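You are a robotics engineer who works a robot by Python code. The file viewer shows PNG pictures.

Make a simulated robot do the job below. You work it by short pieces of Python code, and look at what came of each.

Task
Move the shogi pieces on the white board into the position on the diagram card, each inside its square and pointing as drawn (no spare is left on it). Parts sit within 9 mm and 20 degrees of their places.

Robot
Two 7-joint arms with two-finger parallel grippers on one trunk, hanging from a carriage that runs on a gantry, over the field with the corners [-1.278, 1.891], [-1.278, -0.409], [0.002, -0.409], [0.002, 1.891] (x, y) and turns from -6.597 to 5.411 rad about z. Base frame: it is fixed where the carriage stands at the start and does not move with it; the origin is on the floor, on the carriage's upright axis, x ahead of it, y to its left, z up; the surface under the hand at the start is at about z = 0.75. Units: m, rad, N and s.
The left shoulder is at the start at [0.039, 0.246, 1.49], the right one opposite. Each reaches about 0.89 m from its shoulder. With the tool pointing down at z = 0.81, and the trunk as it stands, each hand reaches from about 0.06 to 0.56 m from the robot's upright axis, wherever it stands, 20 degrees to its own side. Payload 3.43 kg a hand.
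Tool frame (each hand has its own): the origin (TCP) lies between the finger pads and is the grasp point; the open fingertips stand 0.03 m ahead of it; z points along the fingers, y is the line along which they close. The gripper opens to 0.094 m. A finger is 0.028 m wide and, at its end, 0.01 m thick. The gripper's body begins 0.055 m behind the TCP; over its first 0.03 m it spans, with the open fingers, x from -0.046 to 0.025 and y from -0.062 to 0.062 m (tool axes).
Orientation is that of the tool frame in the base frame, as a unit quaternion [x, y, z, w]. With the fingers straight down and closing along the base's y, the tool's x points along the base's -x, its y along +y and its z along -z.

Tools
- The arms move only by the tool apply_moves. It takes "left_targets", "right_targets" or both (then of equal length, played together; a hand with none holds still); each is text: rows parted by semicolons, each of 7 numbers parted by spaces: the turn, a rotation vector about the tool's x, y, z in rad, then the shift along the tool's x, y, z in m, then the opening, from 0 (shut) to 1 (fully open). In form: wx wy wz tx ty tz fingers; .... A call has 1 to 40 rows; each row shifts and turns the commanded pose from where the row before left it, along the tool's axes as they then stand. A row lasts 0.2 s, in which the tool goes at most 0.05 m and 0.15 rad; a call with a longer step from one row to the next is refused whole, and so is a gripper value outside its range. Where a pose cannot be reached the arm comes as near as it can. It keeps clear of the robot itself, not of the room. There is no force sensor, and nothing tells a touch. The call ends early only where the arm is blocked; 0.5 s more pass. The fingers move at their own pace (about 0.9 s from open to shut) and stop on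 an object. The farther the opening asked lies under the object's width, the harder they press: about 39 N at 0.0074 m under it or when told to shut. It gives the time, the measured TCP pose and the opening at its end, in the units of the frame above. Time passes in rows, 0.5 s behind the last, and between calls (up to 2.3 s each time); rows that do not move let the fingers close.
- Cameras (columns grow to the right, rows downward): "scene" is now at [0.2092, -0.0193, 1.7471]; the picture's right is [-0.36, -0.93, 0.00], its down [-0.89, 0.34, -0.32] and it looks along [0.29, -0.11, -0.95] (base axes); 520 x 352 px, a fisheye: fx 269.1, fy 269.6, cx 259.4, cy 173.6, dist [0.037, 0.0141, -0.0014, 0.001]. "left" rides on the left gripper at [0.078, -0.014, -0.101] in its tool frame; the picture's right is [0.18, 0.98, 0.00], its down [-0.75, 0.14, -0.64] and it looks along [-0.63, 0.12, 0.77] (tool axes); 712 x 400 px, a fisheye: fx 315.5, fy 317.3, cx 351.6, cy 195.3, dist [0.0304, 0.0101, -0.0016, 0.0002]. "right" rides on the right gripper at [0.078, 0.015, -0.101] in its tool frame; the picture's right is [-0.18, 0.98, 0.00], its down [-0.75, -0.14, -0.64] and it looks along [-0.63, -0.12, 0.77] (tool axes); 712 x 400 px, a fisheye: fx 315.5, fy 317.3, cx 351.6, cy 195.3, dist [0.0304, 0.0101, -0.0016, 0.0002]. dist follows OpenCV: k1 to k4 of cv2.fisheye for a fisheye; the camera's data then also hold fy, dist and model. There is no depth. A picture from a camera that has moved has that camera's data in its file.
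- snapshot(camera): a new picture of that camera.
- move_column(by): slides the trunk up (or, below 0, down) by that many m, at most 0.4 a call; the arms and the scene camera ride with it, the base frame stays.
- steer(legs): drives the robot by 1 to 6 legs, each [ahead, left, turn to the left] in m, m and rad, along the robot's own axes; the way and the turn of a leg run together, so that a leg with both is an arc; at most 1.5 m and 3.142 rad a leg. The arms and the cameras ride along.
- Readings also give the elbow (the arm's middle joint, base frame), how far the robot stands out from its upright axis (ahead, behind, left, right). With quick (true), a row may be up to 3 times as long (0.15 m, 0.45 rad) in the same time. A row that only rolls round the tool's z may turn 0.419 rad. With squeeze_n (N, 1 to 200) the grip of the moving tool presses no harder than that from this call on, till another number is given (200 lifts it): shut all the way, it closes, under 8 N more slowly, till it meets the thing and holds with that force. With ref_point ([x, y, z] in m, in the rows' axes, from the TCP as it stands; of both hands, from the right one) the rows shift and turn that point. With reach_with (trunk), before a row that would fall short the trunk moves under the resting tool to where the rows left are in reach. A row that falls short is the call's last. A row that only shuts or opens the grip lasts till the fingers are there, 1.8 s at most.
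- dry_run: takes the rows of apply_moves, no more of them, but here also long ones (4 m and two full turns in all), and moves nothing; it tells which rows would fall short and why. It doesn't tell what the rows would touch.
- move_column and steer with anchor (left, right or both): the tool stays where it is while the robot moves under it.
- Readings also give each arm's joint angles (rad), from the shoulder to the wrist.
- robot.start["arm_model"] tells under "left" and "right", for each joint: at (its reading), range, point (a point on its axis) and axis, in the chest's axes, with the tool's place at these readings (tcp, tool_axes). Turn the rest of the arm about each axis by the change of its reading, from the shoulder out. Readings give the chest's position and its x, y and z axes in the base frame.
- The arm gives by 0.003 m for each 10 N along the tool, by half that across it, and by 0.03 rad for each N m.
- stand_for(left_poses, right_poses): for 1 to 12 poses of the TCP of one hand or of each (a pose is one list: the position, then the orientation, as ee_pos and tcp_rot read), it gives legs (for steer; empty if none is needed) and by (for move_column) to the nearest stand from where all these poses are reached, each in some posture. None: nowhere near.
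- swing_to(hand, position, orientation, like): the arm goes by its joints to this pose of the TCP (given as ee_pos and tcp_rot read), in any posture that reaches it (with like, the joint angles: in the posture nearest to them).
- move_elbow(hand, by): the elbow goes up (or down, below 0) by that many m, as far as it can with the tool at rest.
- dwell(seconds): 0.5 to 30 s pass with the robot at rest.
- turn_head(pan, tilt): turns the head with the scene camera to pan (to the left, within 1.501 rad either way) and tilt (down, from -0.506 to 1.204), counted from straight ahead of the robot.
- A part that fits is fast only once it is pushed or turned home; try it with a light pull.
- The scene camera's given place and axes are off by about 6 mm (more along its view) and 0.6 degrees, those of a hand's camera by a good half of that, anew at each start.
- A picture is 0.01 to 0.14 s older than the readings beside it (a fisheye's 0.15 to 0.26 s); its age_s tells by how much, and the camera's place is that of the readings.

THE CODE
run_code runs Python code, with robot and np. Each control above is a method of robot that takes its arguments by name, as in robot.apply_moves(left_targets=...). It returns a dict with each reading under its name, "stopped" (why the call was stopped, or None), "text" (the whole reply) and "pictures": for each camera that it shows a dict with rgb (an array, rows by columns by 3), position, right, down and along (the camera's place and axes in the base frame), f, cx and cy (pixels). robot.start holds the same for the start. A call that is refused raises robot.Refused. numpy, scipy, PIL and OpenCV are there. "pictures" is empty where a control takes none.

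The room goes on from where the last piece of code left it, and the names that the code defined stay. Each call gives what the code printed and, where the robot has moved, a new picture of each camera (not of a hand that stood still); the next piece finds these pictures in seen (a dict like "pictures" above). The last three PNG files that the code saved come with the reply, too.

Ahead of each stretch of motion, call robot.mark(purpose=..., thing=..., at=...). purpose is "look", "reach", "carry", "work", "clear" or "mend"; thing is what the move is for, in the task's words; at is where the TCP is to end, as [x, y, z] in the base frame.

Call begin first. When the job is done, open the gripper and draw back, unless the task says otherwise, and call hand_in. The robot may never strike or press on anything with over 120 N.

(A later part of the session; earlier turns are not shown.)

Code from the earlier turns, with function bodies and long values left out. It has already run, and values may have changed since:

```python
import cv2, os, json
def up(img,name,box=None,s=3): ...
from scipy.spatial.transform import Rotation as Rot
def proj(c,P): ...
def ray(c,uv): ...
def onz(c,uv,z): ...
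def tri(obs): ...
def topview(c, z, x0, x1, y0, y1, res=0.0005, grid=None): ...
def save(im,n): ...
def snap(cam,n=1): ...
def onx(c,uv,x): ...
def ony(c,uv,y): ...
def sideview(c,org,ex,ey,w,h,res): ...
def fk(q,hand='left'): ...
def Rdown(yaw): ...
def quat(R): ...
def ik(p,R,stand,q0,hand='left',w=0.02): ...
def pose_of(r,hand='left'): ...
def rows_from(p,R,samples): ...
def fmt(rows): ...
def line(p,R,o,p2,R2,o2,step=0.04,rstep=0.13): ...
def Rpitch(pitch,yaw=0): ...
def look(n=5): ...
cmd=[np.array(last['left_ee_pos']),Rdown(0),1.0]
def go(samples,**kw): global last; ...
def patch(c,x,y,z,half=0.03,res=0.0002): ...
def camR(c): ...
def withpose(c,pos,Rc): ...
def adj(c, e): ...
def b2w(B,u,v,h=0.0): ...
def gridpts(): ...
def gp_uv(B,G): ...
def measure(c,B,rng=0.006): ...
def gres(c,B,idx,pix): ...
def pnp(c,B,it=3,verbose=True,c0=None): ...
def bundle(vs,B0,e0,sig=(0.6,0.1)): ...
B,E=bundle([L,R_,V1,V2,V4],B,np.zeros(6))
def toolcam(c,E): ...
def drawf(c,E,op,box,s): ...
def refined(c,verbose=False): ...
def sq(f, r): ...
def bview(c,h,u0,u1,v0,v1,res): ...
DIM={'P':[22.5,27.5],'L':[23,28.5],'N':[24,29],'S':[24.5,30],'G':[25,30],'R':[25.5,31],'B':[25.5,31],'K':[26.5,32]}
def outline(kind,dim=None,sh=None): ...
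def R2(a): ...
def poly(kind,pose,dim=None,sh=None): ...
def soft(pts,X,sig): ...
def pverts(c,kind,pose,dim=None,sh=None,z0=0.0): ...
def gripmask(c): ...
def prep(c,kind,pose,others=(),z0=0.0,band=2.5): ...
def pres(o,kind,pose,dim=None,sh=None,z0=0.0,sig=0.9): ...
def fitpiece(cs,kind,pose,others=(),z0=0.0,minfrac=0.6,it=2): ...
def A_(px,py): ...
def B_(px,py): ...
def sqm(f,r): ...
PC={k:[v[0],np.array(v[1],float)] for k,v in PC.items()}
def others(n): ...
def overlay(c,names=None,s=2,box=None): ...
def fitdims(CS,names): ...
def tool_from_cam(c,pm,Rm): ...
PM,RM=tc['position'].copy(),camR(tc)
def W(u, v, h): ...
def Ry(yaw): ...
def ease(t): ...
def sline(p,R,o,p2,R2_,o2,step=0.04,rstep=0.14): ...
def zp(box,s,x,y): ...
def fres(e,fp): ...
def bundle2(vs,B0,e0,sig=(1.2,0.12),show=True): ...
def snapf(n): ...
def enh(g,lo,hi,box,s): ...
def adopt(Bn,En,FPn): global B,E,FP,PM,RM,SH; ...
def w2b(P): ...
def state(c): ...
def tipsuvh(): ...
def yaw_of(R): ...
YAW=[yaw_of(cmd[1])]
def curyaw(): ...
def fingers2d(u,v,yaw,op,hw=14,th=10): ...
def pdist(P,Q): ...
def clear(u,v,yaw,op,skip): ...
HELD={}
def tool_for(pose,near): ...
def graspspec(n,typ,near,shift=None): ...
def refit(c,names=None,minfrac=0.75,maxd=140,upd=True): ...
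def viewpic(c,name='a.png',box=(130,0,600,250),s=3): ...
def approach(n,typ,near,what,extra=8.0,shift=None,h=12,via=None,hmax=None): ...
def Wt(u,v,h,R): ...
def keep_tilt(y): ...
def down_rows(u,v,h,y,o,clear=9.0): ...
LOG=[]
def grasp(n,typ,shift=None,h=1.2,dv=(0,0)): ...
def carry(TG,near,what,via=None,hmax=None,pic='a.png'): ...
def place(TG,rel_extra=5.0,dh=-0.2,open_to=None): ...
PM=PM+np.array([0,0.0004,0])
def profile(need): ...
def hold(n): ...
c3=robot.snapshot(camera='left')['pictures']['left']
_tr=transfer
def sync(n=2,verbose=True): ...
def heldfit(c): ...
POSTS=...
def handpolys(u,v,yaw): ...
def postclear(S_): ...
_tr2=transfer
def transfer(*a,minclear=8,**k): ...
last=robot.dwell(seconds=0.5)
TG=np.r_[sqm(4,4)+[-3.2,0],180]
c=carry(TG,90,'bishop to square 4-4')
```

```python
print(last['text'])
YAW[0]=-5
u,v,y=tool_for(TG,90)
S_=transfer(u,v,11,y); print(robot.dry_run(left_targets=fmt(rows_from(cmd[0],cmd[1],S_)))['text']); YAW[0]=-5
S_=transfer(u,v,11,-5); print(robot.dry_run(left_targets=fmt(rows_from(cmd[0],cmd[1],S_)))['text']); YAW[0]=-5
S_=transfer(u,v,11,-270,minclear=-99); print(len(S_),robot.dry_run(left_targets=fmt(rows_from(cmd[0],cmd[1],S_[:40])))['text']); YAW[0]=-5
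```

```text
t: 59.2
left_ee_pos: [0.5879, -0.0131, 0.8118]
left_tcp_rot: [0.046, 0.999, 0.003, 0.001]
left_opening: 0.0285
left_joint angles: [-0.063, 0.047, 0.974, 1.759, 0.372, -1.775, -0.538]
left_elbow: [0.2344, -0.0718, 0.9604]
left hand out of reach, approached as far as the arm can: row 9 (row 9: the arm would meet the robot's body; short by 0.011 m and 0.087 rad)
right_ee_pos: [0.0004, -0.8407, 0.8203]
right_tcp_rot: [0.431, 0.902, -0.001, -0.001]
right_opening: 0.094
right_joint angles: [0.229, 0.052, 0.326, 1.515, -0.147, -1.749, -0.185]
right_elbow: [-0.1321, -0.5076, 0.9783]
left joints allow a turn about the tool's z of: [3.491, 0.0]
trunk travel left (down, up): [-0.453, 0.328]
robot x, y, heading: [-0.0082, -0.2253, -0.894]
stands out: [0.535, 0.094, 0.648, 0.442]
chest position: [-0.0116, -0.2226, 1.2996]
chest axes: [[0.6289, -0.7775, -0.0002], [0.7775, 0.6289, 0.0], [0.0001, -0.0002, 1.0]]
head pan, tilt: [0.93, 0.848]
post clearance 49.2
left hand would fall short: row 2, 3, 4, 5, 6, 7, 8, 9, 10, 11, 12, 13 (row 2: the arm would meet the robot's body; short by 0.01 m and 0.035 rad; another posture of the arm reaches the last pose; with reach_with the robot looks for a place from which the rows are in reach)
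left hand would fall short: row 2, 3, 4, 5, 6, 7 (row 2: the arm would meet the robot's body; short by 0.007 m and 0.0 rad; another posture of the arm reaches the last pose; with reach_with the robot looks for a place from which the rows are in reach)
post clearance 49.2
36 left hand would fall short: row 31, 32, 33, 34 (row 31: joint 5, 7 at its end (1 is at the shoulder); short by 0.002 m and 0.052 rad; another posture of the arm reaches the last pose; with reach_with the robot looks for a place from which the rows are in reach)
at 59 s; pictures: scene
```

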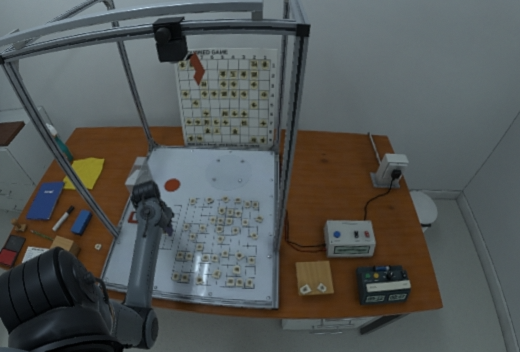

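```python
robot.mark(purpose="carry",thing="bishop to square 4-4",at=W(u,v,1).tolist())
last=robot.move_column(by=0.03,anchor='left'); print(last['text'])
c=sync()
def dry(S_):
    return robot.dry_run(left_targets=fmt(rows_from(cmd[0],cmd[1],S_[:40])))['text']
S_=transfer(u,v,11,y,hmax=26); print(dry(S_)); YAW[0]=-5
for dd in (-3.2,-2.5,-2):
  for dv in (0,-1.5,-3):
    for ang in (180,176,172):
        T=np.r_[sqm(4,4)+[dd,dv],ang]; a=tool_for(T,90)
        print(dd,dv,ang,clear(*a,28.5,'Bi'),round(pdist(poly('B',T)[0],poly(*PC['P34'])[0]),1))
```

```text
t: 60.4
left_ee_pos: [0.5895, -0.0141, 0.8124]
left_tcp_rot: [0.046, 0.999, 0.002, 0.001]
left_opening: 0.0285
left_joint angles: [-0.038, 0.03, 0.988, 1.677, 0.396, -1.688, -0.585]
left_elbow: [0.2342, -0.0791, 0.9917]
right_ee_pos: [0.0011, -0.8394, 0.8489]
right_tcp_rot: [0.431, 0.902, 0.0, 0.0]
right_opening: 0.094
right_joint angles: [0.229, 0.051, 0.33, 1.511, -0.161, -1.745, -0.175]
right_elbow: [-0.1343, -0.5064, 1.0075]
trunk travel left (down, up): [-0.483, 0.298]
robot x, y, heading: [-0.0082, -0.2253, -0.894]
stands out: [0.535, 0.094, 0.648, 0.442]
chest position: [-0.0114, -0.2217, 1.3301]
chest axes: [[0.6288, -0.7775, -0.0001], [0.7775, 0.6288, 0.0], [0.0, 0.0, 1.0]]
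head pan, tilt: [0.93, 0.848]
n 244 mad 0.028 dpos [ 0.2 -0.8 -0. ] drot [-0.11  0.04  0.04]
tips u,v,h [161.61 312.45  30.29] yaw -5.1 tilt [0.06 0.11]
post clearance 49.2
every row is in reach
-3.2 0 180 [[(0.7, 'P43'), (2.9, 'P34')], [(-0.1, 'Pd'), (8.3, 'P34')]] 5.3
-3.2 0 176 [[(0.8, 'P43'), (1.8, 'P34')], [(0.5, 'Pd'), (7.7, 'Se')]] 4.3
-3.2 0 172 [[(0.7, 'P34'), (0.8, 'P43')], [(1.2, 'Pd'), (6.4, 'Se')]] 3.4
-3.2 -1.5 180 [[(0.7, 'P43'), (1.4, 'P34')], [(0.2, 'Pd'), (7.6, 'P34')]] 3.8
-3.2 -1.5 176 [[(0.3, 'P34'), (0.7, 'P43')], [(0.8, 'Pd'), (8.4, 'Se')]] 2.8
-3.2 -1.5 172 [[(-0.8, 'P34'), (0.5, 'P43')], [(1.5, 'Pd'), (7.1, 'Se')]] 1.9
-3.2 -3 180 [[(-0.1, 'P34'), (0.7, 'P43')], [(0.5, 'Pd'), (6.9, 'P34')]] 2.3
-3.2 -3 176 [[(-1.2, 'P34'), (0.6, 'P43')], [(1.1, 'Pd'), (8.3, 'P34')]] 1.3
-3.2 -3 172 [[(-2.3, 'P34'), (0.3, 'P43')], [(1.9, 'Pd'), (7.7, 'Se')]] 0.4
-2.5 0 180 [[(0.0, 'P43'), (2.9, 'P34')], [(0.6, 'Pd'), (7.6, 'P34')]] 5.3
-2.5 0 176 [[(0.1, 'P43'), (1.9, 'P34')], [(1.2, 'Pd'), (7.1, 'Se')]] 4.3
-2.5 0 172 [[(0.1, 'P43'), (0.8, 'P34')], [(1.9, 'Pd'), (5.8, 'Se')]] 3.4
-2.5 -1.5 180 [[(0.0, 'P43'), (1.4, 'P34')], [(0.9, 'Pd'), (7.0, 'P34')]] 3.8
-2.5 -1.5 176 [[(-0.0, 'P43'), (0.4, 'P34')], [(1.5, 'Pd'), (7.7, 'Se')]] 2.8
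-2.5 -1.5 172 [[(-0.7, 'P34'), (-0.2, 'P43')], [(2.2, 'Pd'), (6.4, 'Se')]] 1.9
-2.5 -3 180 [[(-0.1, 'P34'), (0.0, 'P43')], [(1.2, 'Pd'), (6.3, 'P34')]] 2.3
-2.5 -3 176 [[(-1.1, 'P34'), (-0.1, 'P43')], [(1.8, 'Pd'), (7.6, 'P34')]] 1.3
-2.5 -3 172 [[(-2.2, 'P34'), (-0.4, 'P43')], [(2.5, 'Pd'), (7.1, 'Se')]] 0.4
-2 0 180 [[(-0.5, 'P43'), (2.9, 'P34')], [(1.1, 'Pd'), (7.2, 'P34')]] 5.4
-2 0 176 [[(-0.4, 'P43'), (1.9, 'P34')], [(1.7, 'Pd'), (6.6, 'Se')]] 4.3
-2 0 172 [[(-0.4, 'P43'), (0.8, 'P34')], [(2.4, 'Pd'), (5.3, 'Se')]] 3.4
-2 -1.5 180 [[(-0.5, 'P43'), (1.4, 'P34')], [(1.4, 'Pd'), (6.5, 'P34')]] 3.9
-2 -1.5 176 [[(-0.5, 'P43'), (0.4, 'P34')], [(2.0, 'Pd'), (7.3, 'Se')]] 2.8
-2 -1.5 172 [[(-0.6, 'P34'), (-0.6, 'P43')], [(2.7, 'Pd'), (6.0, 'Se')]] 1.9
-2 -3 180 [[(-0.5, 'P43'), (0.4, 'P34')], [(1.7, 'Pd'), (5.8, 'P34')]] 2.4
-2 -3 176 [[(-0.6, 'P34'), (-0.6, 'P43')], [(2.3, 'Pd'), (7.2, 'P34')]] 1.3
-2 -3 172 [[(-1.7, 'P34'), (-0.9, 'P43')], [(3.0, 'Pd'), (7.0, 'Se')]] 0.4
at 60 s; pictures: scene, right
```

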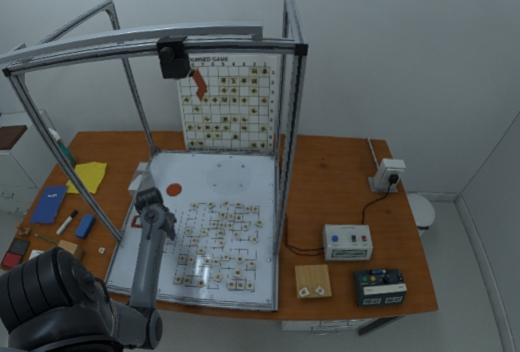

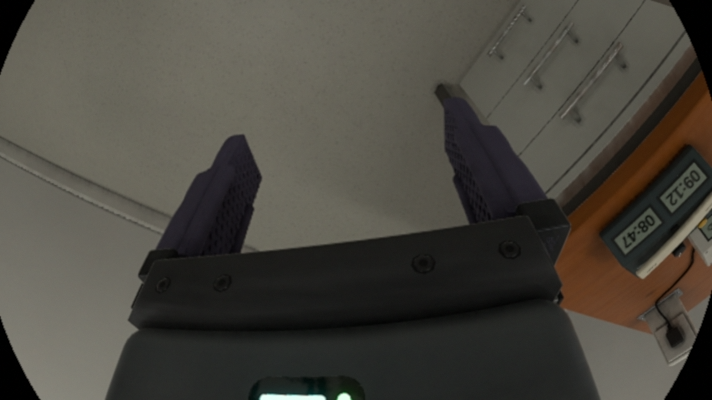

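```python
def tiltvec(R):
    z=R[:,2]; a=np.cross([0,0,-1.],z); n=np.linalg.norm(a)
    return a/n*np.arcsin(n) if n>1e-9 else np.zeros(3)
def yaw_of(R):
    R0=Rot.from_rotvec(-tiltvec(R)).as_matrix()@R
    return np.degrees(np.arctan2(-R0[1,0],-R0[0,0])-B[3])
def Ryt(y,tv): return Rot.from_rotvec(tv).as_matrix()@Ry(y)
def transfer(u,v,h,yaw,op=None,hmax=None,rate=0.145,step=0.038,via=None,tilt=np.zeros(3),minclear=8,settle=1):
    t=tipsuvh(); y0=curyaw(); o0=cmd[2]; o1=o0 if op is None else op/94.; S_=[]; tv0=tiltvec(cmd[1]); R0=cmd[1]
    if t[2]<9:
        S_+=[(Wt(t[0],t[1],t[2]+d,R0),R0,o0) for d in (4,12.5)]; hs=t[2]+12.5
    else: hs=t[2]
    a=t[:2]; b=np.array([u,v]); m=(a+b)/2 if via is None else np.array(via,float)
    d=2*max(np.linalg.norm(m-a),np.linalg.norm(b-m))
    hmax=hmax or max(hs,h)+min(14,6+0.08*d)
    ss=profile(max(d/1e3/step,np.hypot(np.radians(yaw-y0),np.linalg.norm(tilt-tv0))/rate)); n=len(ss)
    if abs(o1-o0)*94<3.2: o1=o0
    for k,s in enumerate(ss,1):
        f=k/n; q=(1-s)**2*a+2*s*(1-s)*m+s*s*b
        hh=hs+(h-hs)*f+(hmax-(hs+h)/2)*np.sin(np.pi*f)**0.8 if k<n else h
        R=Ryt(y0+(yaw-y0)*s,tv0+(tilt-tv0)*s)
        S_.append((Wt(q[0],q[1],hh,R),R,o1))
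    S_+=[S_[-1]]*settle
    mc=postclear(S_)
    if mc<60: print('post clearance',round(mc,1))
    if mc<minclear: raise RuntimeError('too near a post')
    txt=dry(S_)
    if 'every row is in reach' not in txt: raise RuntimeError(txt)
    YAW[0]=yaw
    return S_
def tool_for(pose,near,tilt=0.0):
    # returns u,v,yaw of the fingertip centre, its height when the piece touches, and the tilt vector
    y=pose[2]-HELD['ang']; y+=360*round((near-y)/360)
    f=np.r_[np.cos(np.radians(pose[2])),np.sin(np.radians(pose[2])),0]; Ln=DIM[PC[HELD['n']][0]][1]
    tv=np.cross([0,0,1.],f)*np.radians(tilt); e=f*Ln/2*(1 if tilt>=0 else -1)
    q=np.r_[pose[:2],0]+e-Rot.from_rotvec(tv).as_matrix()@(np.r_[R2(np.radians(y))@HELD['rel'],-HELD['h']]+e)
    return q[0],q[1],y,q[2],tv
def heldpic(c,name):
    n=HELD['n']; k=PC[n][0]; xy,hh=outline(k); xy=xy@R2(np.radians(HELD['ang'])).T+HELD['rel']
    Pt=np.c_[-xy[:,0],xy[:,1],30-(hh-HELD['h'])]/1e3
    box=(270,60,450,210); s=5; im=overlay(c['ref'],[m for m in PC if m!=n],s,box); im=(np.clip((im/255.)**0.7,0,1)*255).astype(np.uint8)
    tp=proj(withpose(c,PM,RM),Pt); cv2.polylines(im,[(((tp-box[:2]+0.5)*s-0.5)*16).round().astype(np.int32)],True,(0,255,0),1,cv2.LINE_AA,4)
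    save(im,name)
def carry(TG,near,what,via=None,hmax=None,pic='a.png',tilt=0.0,lift=10.0,**kw):
    u,v,y,h,tv=tool_for(TG,near,tilt); print('carry',round(u,1),round(v,1),round(y,1),round(h,1),clear(u,v,y,HELD['w']-1.2,HELD['n']))
    S_=transfer(u,v,h+lift,y,via=via,hmax=hmax,tilt=tv,**kw)
    robot.mark(purpose="carry",thing=what,at=W(u,v,h).tolist())
    go(S_); assert abs(last['left_opening']*1e3-HELD['w']+1)<2.2,'lost grip'
    c=sync(); heldpic(c,pic); return c
def keep_tilt(y,tv=np.zeros(3)):
    t0=tiltvec(cmd[1]); return Ryt(y,tv if np.degrees(np.linalg.norm(t0-tv))>1.0 else t0)
def down_rows(u,v,h,y,o,clear=9.0,tv=np.zeros(3),fr=(0,0.45,0.85,1.0)):
    t=tipsuvh(); R=keep_tilt(y,tv); YAW[0]=y
    lat=np.hypot(t[0]-u,t[1]-v)
    h1=min(t[2],max(t[2]-3,clear+(1.5 if lat>1.5 else 0)))
    return [(Wt(u,v,h1+(h-h1)*f,R),R,o) for f in fr]
def place(TG,rel_extra=5.0,dh=-0.2,tilt=0.0,stage=None):
    n=HELD['n']; u,v,y,h,tv=tool_for(TG,curyaw(),tilt); op=HELD['w']+rel_extra
    print('place',n,round(u,1),round(v,1),round(y,1),'open',round(op,1),clear(u,v,y,op,n))
    if stage:
        S_=down_rows(u,v,h+stage,y,cmd[2],clear=h+8,tv=tv,fr=(0,0.6,1.0)); go(S_); c=sync(verbose=False); print('stage error',(tipsuvh()-[u,v,h+stage]).round(2))
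    S_=down_rows(u,v,h+dh,y,cmd[2],clear=h+8,tv=tv,fr=(0.2,0.7,1.0) if stage else (0,0.45,0.85,1.0))
    S_.append((S_[-1][0],S_[-1][1],op/94.))
    go(S_); c=sync(verbose=False); t=tipsuvh(); y2=curyaw()
    print('place error',(t-[u,v,h+dh]).round(2)); LOG.append((n,'p',y,t-[u,v,h+dh]))
    PC[n][1]=np.r_[TG[:2]+t[:2]-[u,v],TG[2]+y2-y]; print(n,'now',PC[n][1].round(1))
    robot.mark(purpose="clear",thing="placed shogi piece",at=W(u,v,14).tolist())
    return c
HELD['rel'][0]+=0.6
YAW[0]=-5
TG=np.r_[sqm(4,4)+[0.3,-0.3],180]
c=carry(TG,90,'bishop to square 4-4',tilt=6,hmax=26,lift=9); refit(c,['Pd','P43','P34','Se'],0.4,upd=False); viewpic(c,'c.png')
```

```text
carry 204.5 102.3 90.0 2.4 [[(-2.7, 'P43'), (2.6, 'P34')], [(3.2, 'Pd'), (5.0, 'P34')]]
post clearance 48.3
t 63.8 pos [ 0.6279 -0.2237  0.7915] err mm [ 0.9  2.9 -1.9] rot err deg [0.31 0.16 0.16] open 0.0285 stopped None {"left joints allow a turn about the tool's z of": [6.283, -3.665]}
n 152 mad 0.023 dpos [-1.1 -0.9  0.2] drot [ 0.04 -0.1  -0.06]
tips u,v,h [204.96 103.62  10.57] yaw 90.18 tilt [5.84 0.3 ]
P43 d(-0.1,0.0,-0.7) e0.60 f0.56 | P34 d(-0.0,-0.3,-0.1) e0.40 f0.55 | Se d(0.3,0.5,-0.3) e1.25 f0.61
at 64 s; pictures: scene, left, a.png, c.png
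```

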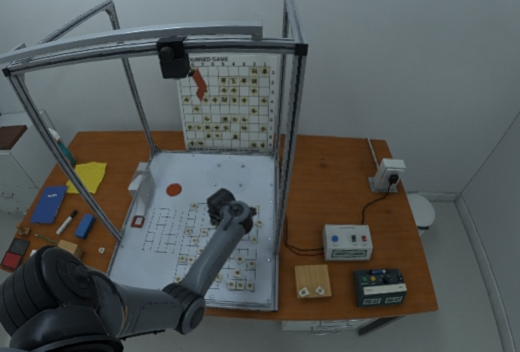

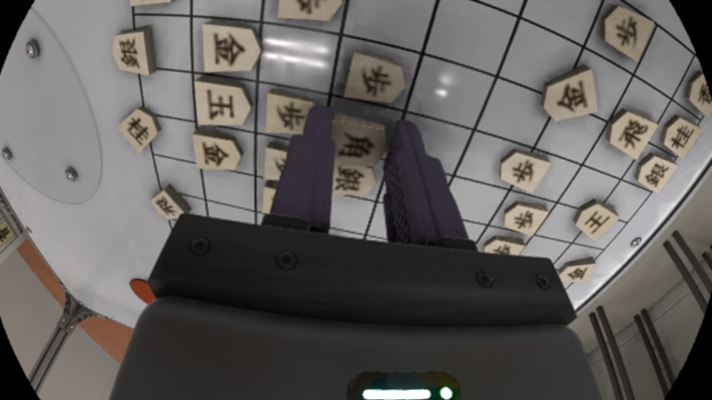

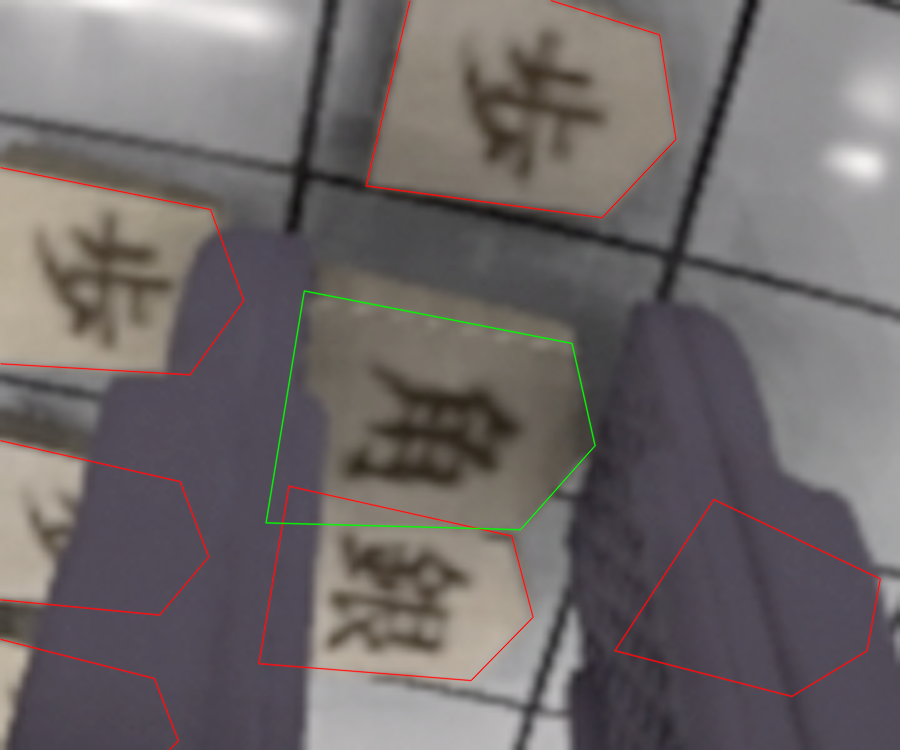

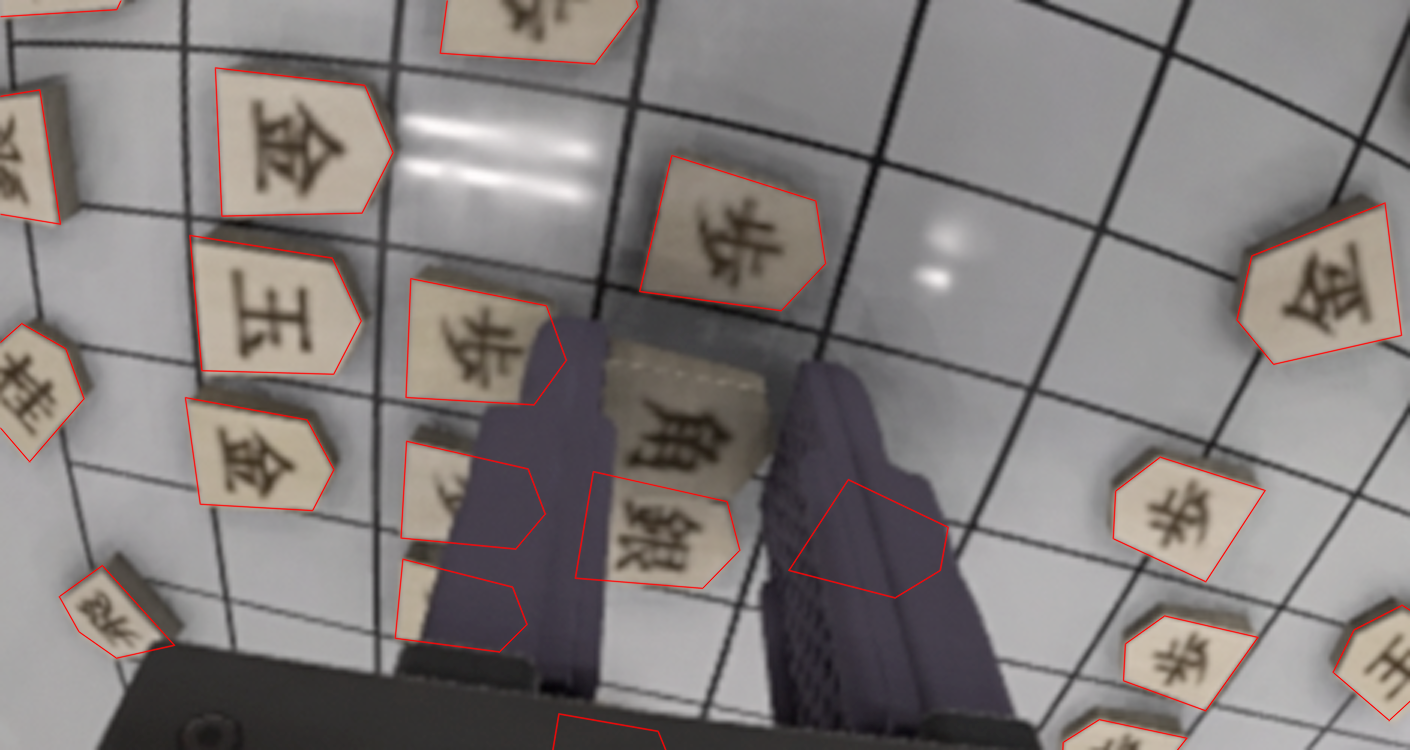

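```python
c=place(TG,3.0,dh=0.0,tilt=6); viewpic(c,'b.png',(230,30,490,230),5)
c=approach('P63','L',90,'pawn on 6-3, for square 6-4',extra=7,shift=-1.5)
refit(c,['Bi','Pd','P43','P34','Se'],0.4,upd=False)
```

```text
place Bi 204.5 102.3 90.0 open 32.9 [[(-4.8, 'P43'), (4.2, 'Se')], [(1.2, 'Pd'), (6.8, 'P34')]]
t 65.0 pos [ 0.6277 -0.2253  0.784 ] err mm [ 0.6  1.4 -0.4] rot err deg [ 0.09  0.1  -0.02] open 0.0326 stopped None {"left joints allow a turn about the tool's z of": [6.283, -3.665]}
tips u,v,h [203.72 103.12   3.15] yaw 90.05 tilt [5.78 0.35]
place error [-0.75  0.8   0.74]
Bi now [203.9 104.7 180. ]
approach P63 239.9 162.6 85.8 open 33.3 [[(3.5, 'P53'), (6.9, 'G52')], [(4.8, 'Pb'), (5.3, 'Se')]]
post clearance 48.9
t 66.6 pos [ 0.6661 -0.1654  0.7918] err mm [ 0.3  0.9 -2.3] rot err deg [-0.49 -0.14 -0.16] open 0.0326 stopped None {"left joints allow a turn about the tool's z of": [6.283, -4.014]}
n 183 mad 0.024 dpos [-2.  -3.3  3.9] drot [ 0.21 -0.16 -0.04]
tips u,v,h [238.64 160.37  15.63] yaw 85.71 tilt [ 0.4 -0.3]
P63 d(0.0,-0.1,1.4) e0.55 f0.50
Ra d(-0.0,0.6,-0.3) e0.59 f1.00 | Nb d(0.0,0.1,-0.8) e0.56 f1.00 | G52 d(-0.3,0.2,0.4) e0.90 f0.99 | Pd d(-0.4,0.1,-0.6) e0.61 f1.00 | P76 d(-0.0,-0.1,-1.1) e0.69 f1.00 | Pf d(0.1,-0.0,0.4) e0.69 f1.00
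Se d(-0.4,0.3,0.3) e0.55 f0.53 | Pd d(-0.4,0.1,-0.6) e0.61 f1.00 | Bi d(-0.9,-0.1,-0.3) e0.63 f0.49
at 67 s; pictures: scene, left, b.png, a.png
```

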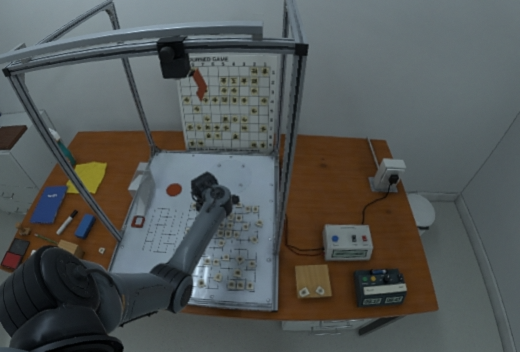

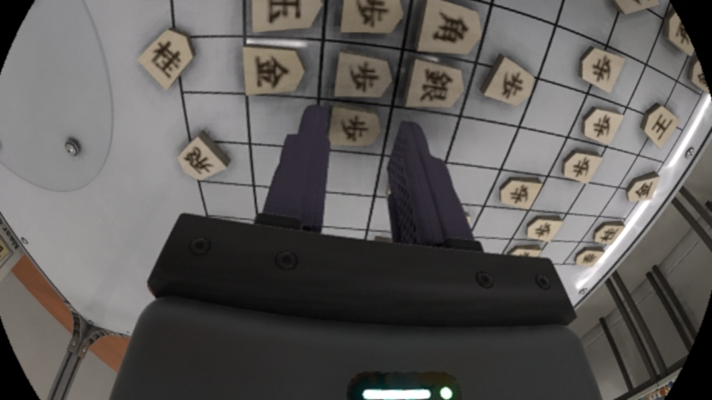

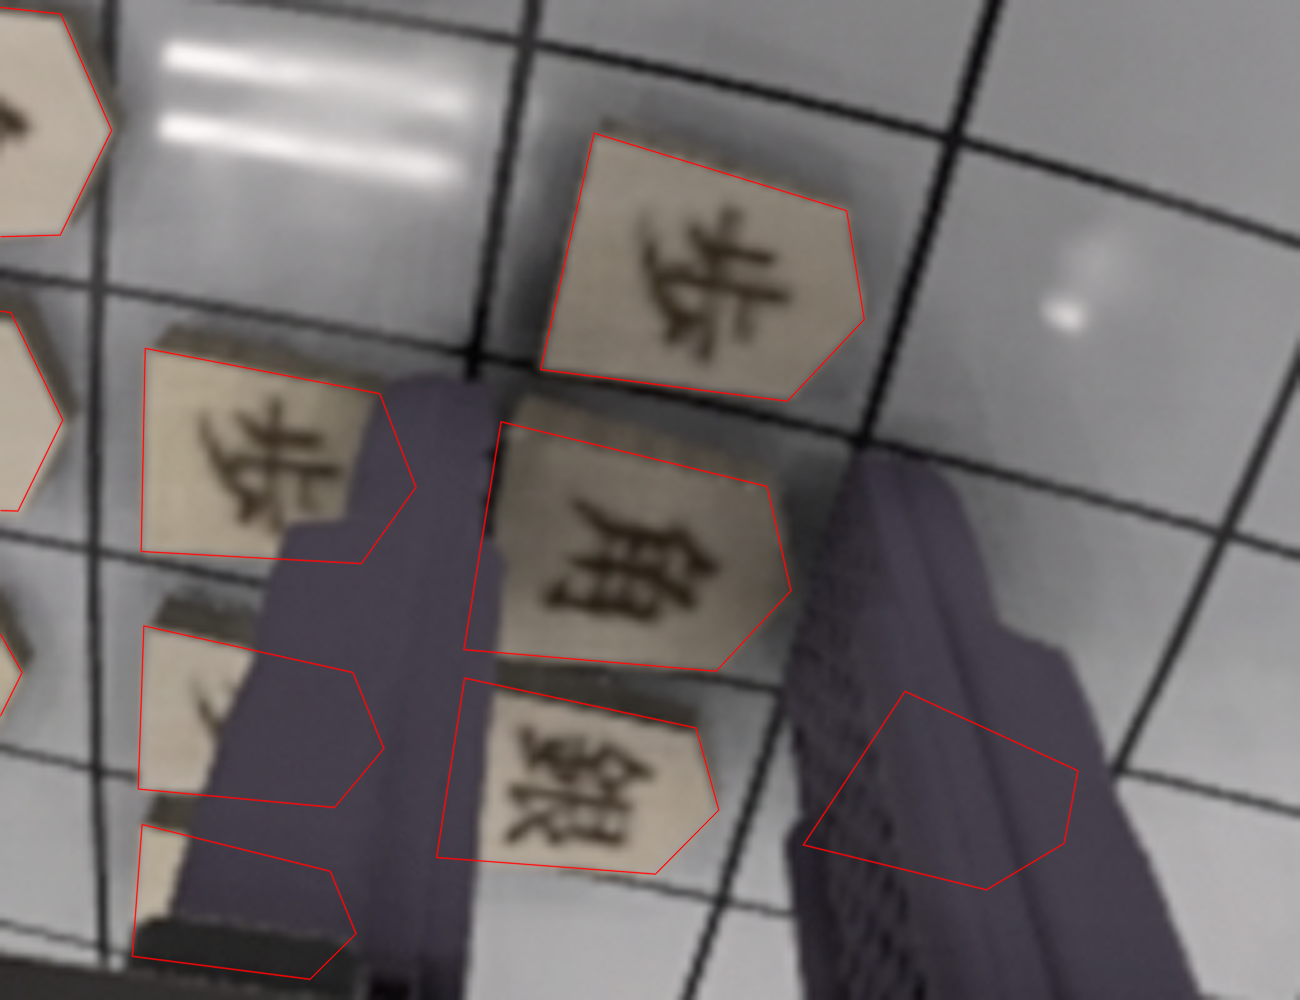

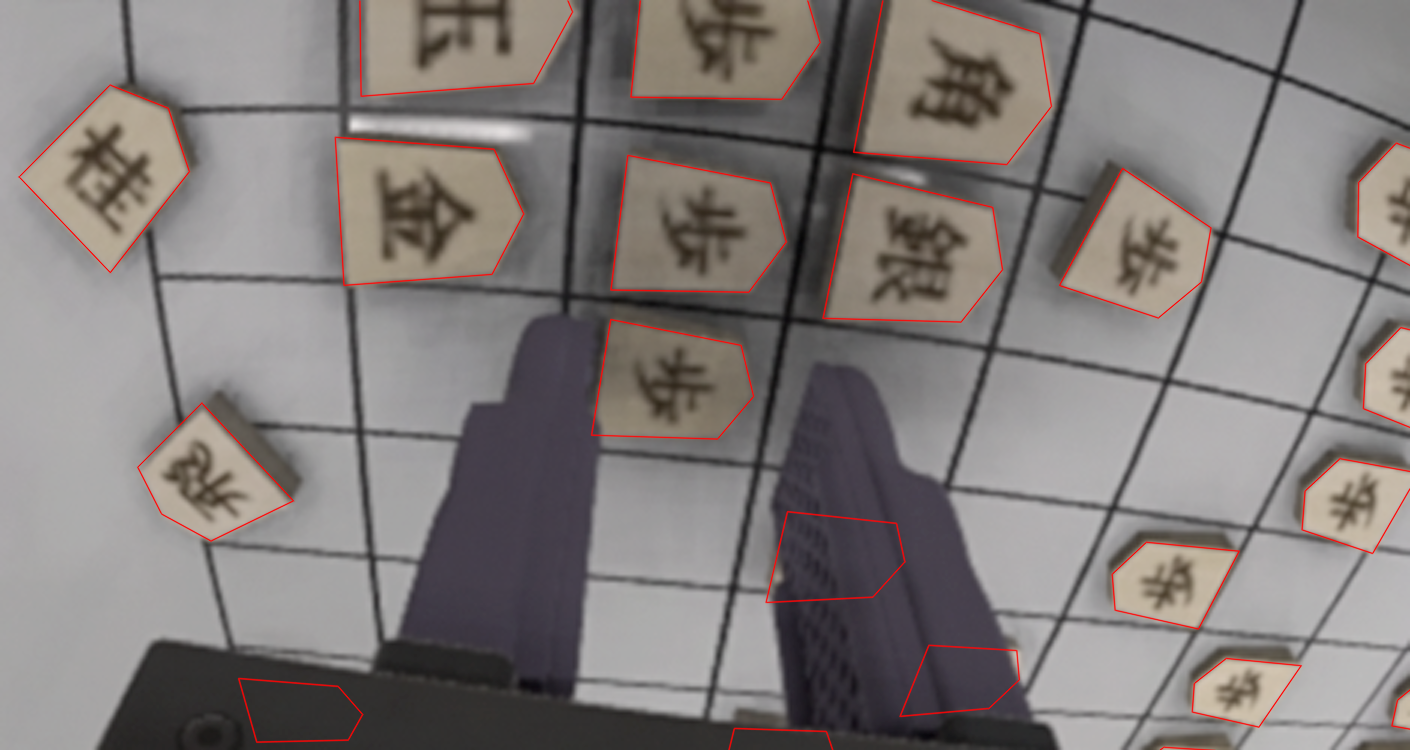

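```python
print(c['age_s'],last['left_ee_pos'])
PC['Bi'][1]+=[-0.7,0,0]
last=robot.dwell(seconds=0.5); print(last['t'],last['left_ee_pos'])
c=sync(); print(c['age_s'])
```

```text
0.188 [0.6661, -0.1654, 0.7918]
67.1 [0.6659, -0.1653, 0.7921]
n 174 mad 0.02 dpos [-1.  -1.1 -0.3] drot [ 0.12 -0.07 -0.12]
tips u,v,h [239.56 162.34  12.23] yaw 85.69 tilt [ 0.4  -0.37]
0.199
at 67 s; pictures: scene
```

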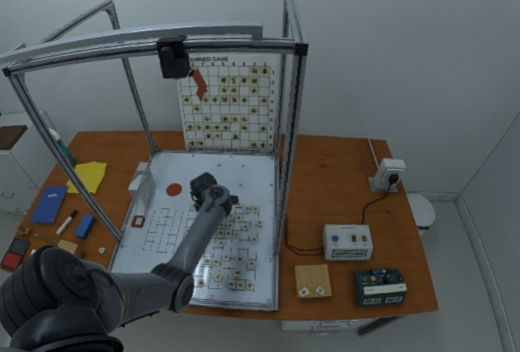

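```python
def settle_sync():
    global last
    last=robot.dwell(seconds=0.5); return sync()
def resync_lat():
    # the picture after a release may be 0.2 s stale in height: keep the commanded height
    z=cmd[0][2]; c=sync(verbose=False); 
    if abs(cmd[0][2]-z)<0.0015: cmd[0]=np.r_[cmd[0][:2],min(z,cmd[0][2])]
    return c
def put(TG,near,what,rel_extra=5.0,tilt=0.0,dh=-0.2,lift=10.5,pic='b.png',**kw):
    n=HELD['n']; u,v,y,h,tv=tool_for(TG,near,tilt); op=HELD['w']+rel_extra
    print('put',n,round(u,1),round(v,1),round(y,1),'open',round(op,1),clear(u,v,y,op,n))
    S_=transfer(u,v,h+lift,y,tilt=tv,settle=0,**kw); R=S_[-1][1]; o=S_[-1][2]
    S_+=[(Wt(u,v,h+d,R),R,o) for d in (8.0,3.8,0.8,dh)]; S_.append((S_[-1][0],R,op/94.))
    robot.mark(purpose="carry",thing=what,at=W(u,v,h).tolist())
    go(S_); c=resync_lat(); t=tipsuvh(); y2=curyaw()
    print('place error',(t-[u,v,h+dh]).round(2)); LOG.append((n,'p',y,t-[u,v,h+dh]))
    PC[n][1]=np.r_[TG[:2]+t[:2]-[u,v],TG[2]+y2-y]; print(n,'now',PC[n][1].round(1))
    viewpic(c,pic,(200,10,520,230),4)
    return c
def after_grasp(n,typ,u,v,y,h,w):
    c=sync(verbose=False); t=tipsuvh(); print('grasp error',(t-[u,v,h]).round(2),'width',round(w,1),'reads',last['left_opening']*1e3); LOG.append((n,'g',y,t-[u,v,h]))
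    hold(n); HELD['w']=w; HELD['rel'][1]=0.0; HELD['typ']=typ
    if typ=='L': HELD['ang']=90*round(HELD['ang']/90)
    assert abs(last['left_opening']*1e3-w+1)<2.2, 'bad grip'
    return c
def pick(n,typ,near,what,extra=9.0,shift=None,h=0.7,pic='a.png',**kw):
    u,v,y,w=graspspec(n,typ,near,shift); op=w+extra
    if abs(op-cmd[2]*94)<3.2: op=cmd[2]*94 if cmd[2]*94>op-1.5 else cmd[2]*94+3.3
    cl=clear(u,v,y,op,n); print('pick',n,round(u,1),round(v,1),round(y,1),'open',round(op,1),cl)
    assert min(cl[0][0][0],cl[1][0][0])>2.5,'tight'
    S_=transfer(u,v,12,y,op,settle=0,**kw); R=S_[-1][1]; o=S_[-1][2]
    S_+=[(Wt(u,v,d,R),R,o) for d in (9.3,4.8,h+1,h)]; S_.append((S_[-1][0],R,0.0))
    robot.mark(purpose="reach",thing=what,at=W(u,v,h).tolist())
    go(S_,squeeze_n=12); c=after_grasp(n,typ,u,v,y,h,w); heldpic(c,pic); return c
def grasp(n,typ,shift=None,h=0.7,dv=(0,0),pic='a.png'):
    u,v,y,w=graspspec(n,typ,curyaw(),shift); u+=dv[0]; v+=dv[1]
    S_=down_rows(u,v,h,y,cmd[2]); S_.append((S_[-1][0],S_[-1][1],0.0))
    go(S_,squeeze_n=12); c=after_grasp(n,typ,u,v,y,h,w); heldpic(c,pic); return c
def approach(n,typ,near,what,extra=8.0,shift=None,h=11.5,pic='c.png',**kw):
    u,v,y,w=graspspec(n,typ,near,shift); op=w+extra
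    print('approach',n,round(u,1),round(v,1),round(y,1),'open',round(op,1),clear(u,v,y,op,n))
    S_=transfer(u,v,h,y,op,settle=0,**kw)
    robot.mark(purpose="reach",thing=what,at=W(u,v,1).tolist())
    go(S_); c=settle_sync(); print('hover error',(tipsuvh()-[u,v,h]).round(2)); refit(c,[n],0.4,upd=False); refit(c); viewpic(c,pic); return c
def carry(TG,near,what,pic='a.png',tilt=0.0,lift=10.0,**kw):
    u,v,y,h,tv=tool_for(TG,near,tilt); print('carry',round(u,1),round(v,1),round(y,1),round(h,1),clear(u,v,y,HELD['w']-1.2,HELD['n']))
    S_=transfer(u,v,h+lift,y,tilt=tv,settle=0,**kw)
    robot.mark(purpose="carry",thing=what,at=W(u,v,h).tolist())
    go(S_); assert abs(last['left_opening']*1e3-HELD['w']+1)<2.2,'lost grip'
    c=settle_sync(); print('hover error',(tipsuvh()-[u,v,h+lift]).round(2)); heldpic(c,pic); return c
c=grasp('P63','L',shift=-1.0)
TG=np.r_[sqm(6,4),180]
c=put(TG,90,'pawn to square 6-4',hmax=15)
```

```text
t 68.8 pos [ 0.6674 -0.1655  0.7813] err mm [ 1.9  1.1 -1.5] rot err deg [ 0.28  0.16 -0.16] open 0.0256 stopped None {"left joints allow a turn about the tool's z of": [6.283, -3.84]}
tips u,v,h [240.08 161.11   1.33] yaw 85.69 tilt [0.33 0.14]
grasp error [ 0.18 -1.04  0.63] width 26.3 reads 25.6
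held P63 [0.02 0.26] 90.2 h 1.33
put P63 204.3 163.6 90.0 open 31.3 [[(4.8, 'Se'), (5.5, 'Pb')], [(8.0, 'Se'), (9.0, 'Pb')]]
t 71.3 pos [ 0.6316 -0.1614  0.7811] err mm [ 1.4  3.8 -2.2] rot err deg [-0.57  0.41 -0.02] open 0.0319 stopped None {"left joints allow a turn about the tool's z of": [6.109, -3.84]}
tips u,v,h [205.12 164.4    1.11] yaw 90.04 tilt [-0.27 -0.39]
place error [ 0.78  0.75 -0.02]
P63 now [205.1 164.4 180. ]
at 71 s; pictures: scene, left, a.png, b.png
```

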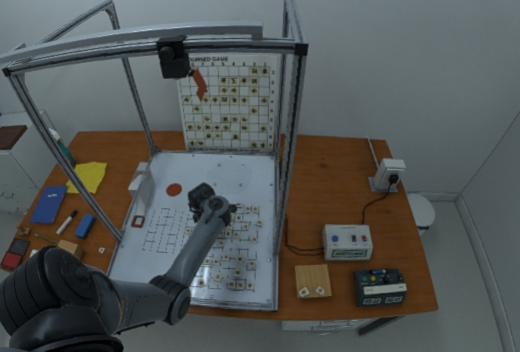

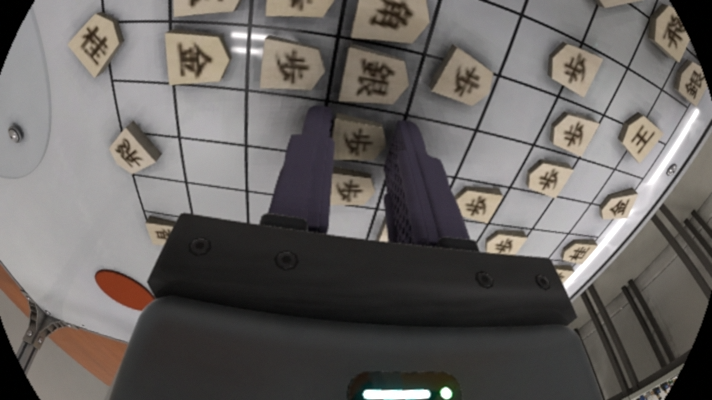

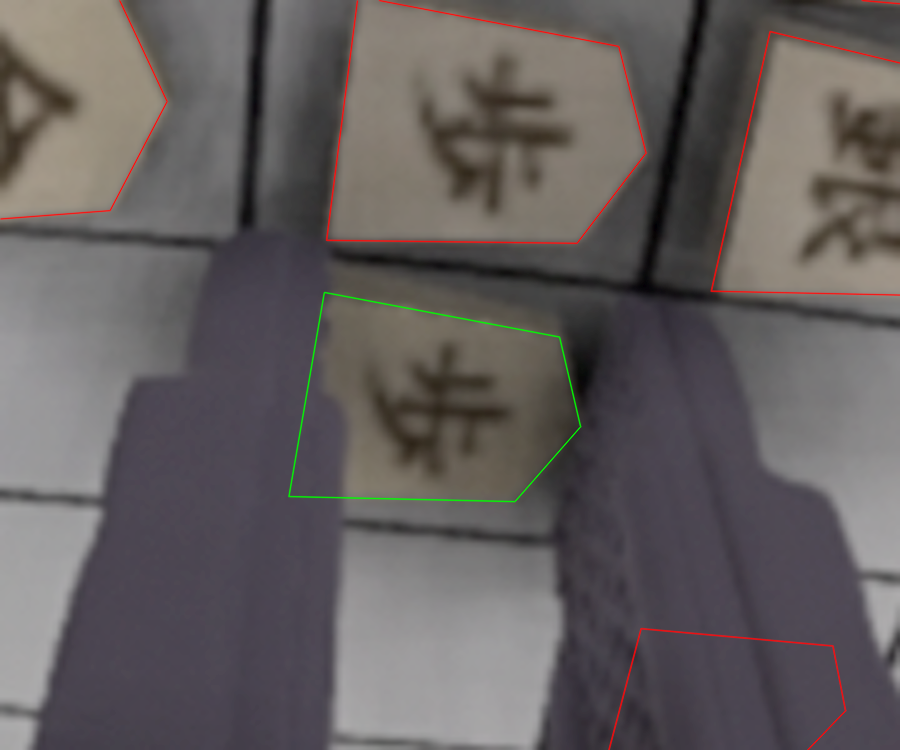

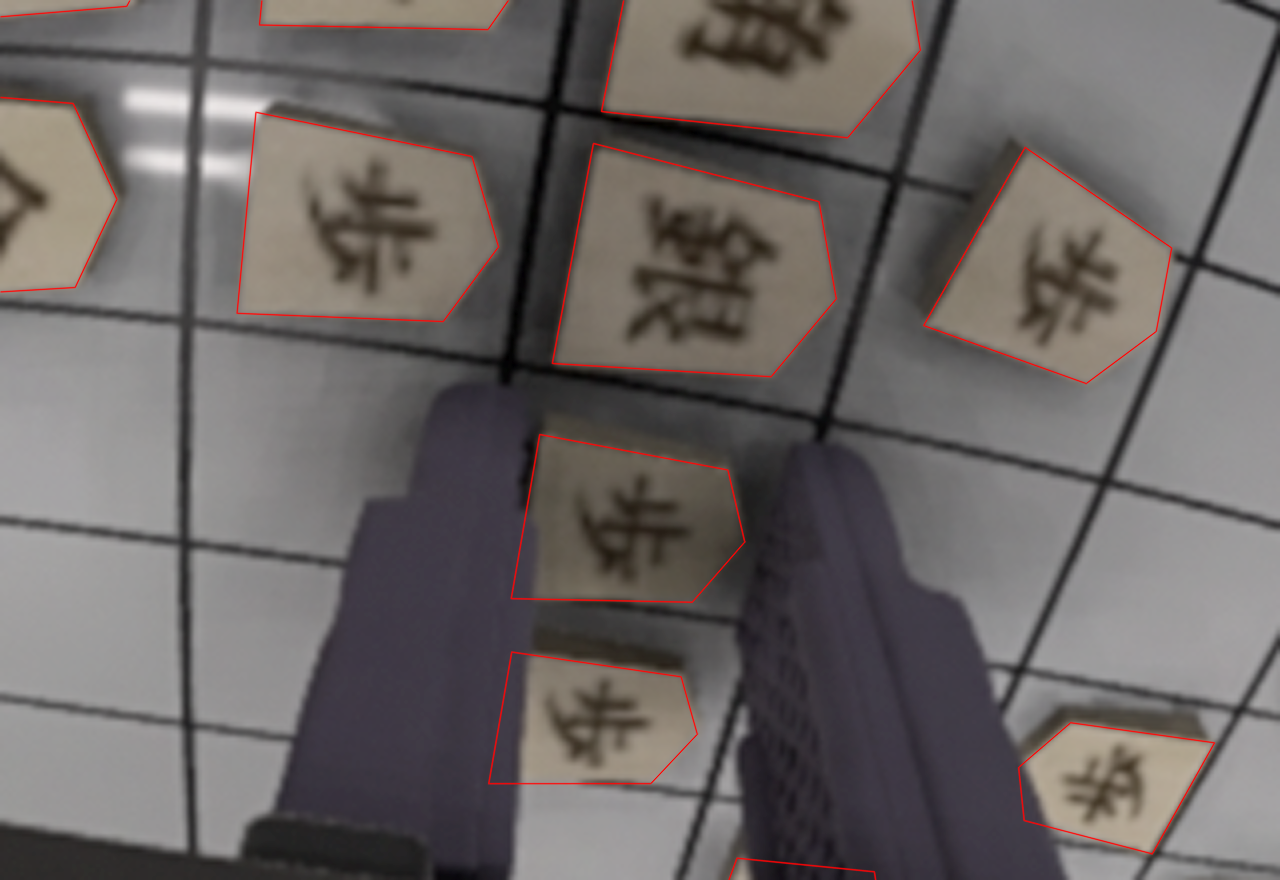

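```python
c=pick('Nb','S',45,'knight for square 7-3')
TG=np.r_[sqm(7,3),180]
c=put(TG,0,'knight to square 7-3',rel_extra=6)
refit(c)
c=pick('Sd','L',-110,'silver for square 7-7',pic='c.png')
```

```text
pick Nb 338.6 128.9 41.0 open 31.3 [[(10.2, 'Sc'), (41.7, 'G52')], [(14.3, 'Ra'), (15.1, 'G52')]]
t 75.8 pos [ 0.7649 -0.1993  0.78  ] err mm [ 0.5  1.  -2.8] rot err deg [ 0.25 -0.03 -0.05] open 0.0228 stopped None {"left joints allow a turn about the tool's z of": [4.887, -3.142]}
tips u,v,h [ 3.3719e+02  1.2873e+02 -1.3000e-01] yaw 40.98 tilt [0.09 0.24]
grasp error [-1.43 -0.15 -0.83] width 23.6 reads 22.8
held Nb [-1.82 -0.83] -179.9 h -0.13
put Nb 243.3 193.4 -0.1 open 29.6 [[(11.0, 'P63'), (12.2, 'Pb')], [(12.1, 'Pb'), (24.2, 'Pa')]]
t 79.1 pos [ 0.6717 -0.1348  0.7807] err mm [ 2.5  0.8 -1.1] rot err deg [-0.34  0.34  0.32] open 0.0294 stopped None {"left joints allow a turn about the tool's z of": [5.061, -5.411]}
tips u,v,h [2.4425e+02 1.9271e+02 2.0000e-02] yaw 0.37 tilt [-0.21 -0.35]
place error [ 0.92 -0.71  0.  ]
Nb now [242.4 192.7 180.4]
G52 d(0.1,-0.3,0.7) e0.62 f0.82 | G32 d(0.1,-0.4,0.1) e0.65 f0.95 | Pa d(-0.6,0.4,-1.2) e0.63 f1.00
pick Sd 259.4 -6.5 -112.7 open 37.7 [[(16.8, 'P23'), (29.0, 'Pe')], [(17.7, 'L11'), (40.5, 'N21')]]
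post clearance 40.7
t 85.1 pos [ 0.6836 -0.3317  0.7804] err mm [-1.2  3.8 -2.4] rot err deg [ 0.16 -0.03 -0.02] open 0.0274 stopped None {"left joints allow a turn about the tool's z of": [4.014, -6.283]}
tips u,v,h [257.53  -3.38   0.27] yaw -112.7 tilt [-0.07  0.23]
grasp error [-1.85  3.13 -0.43] width 28.7 reads 27.400000000000002
held Sd [2.18 2.92] 90.0 h 0.27
at 85 s; pictures: scene, left, a.png, b.png, c.png
```

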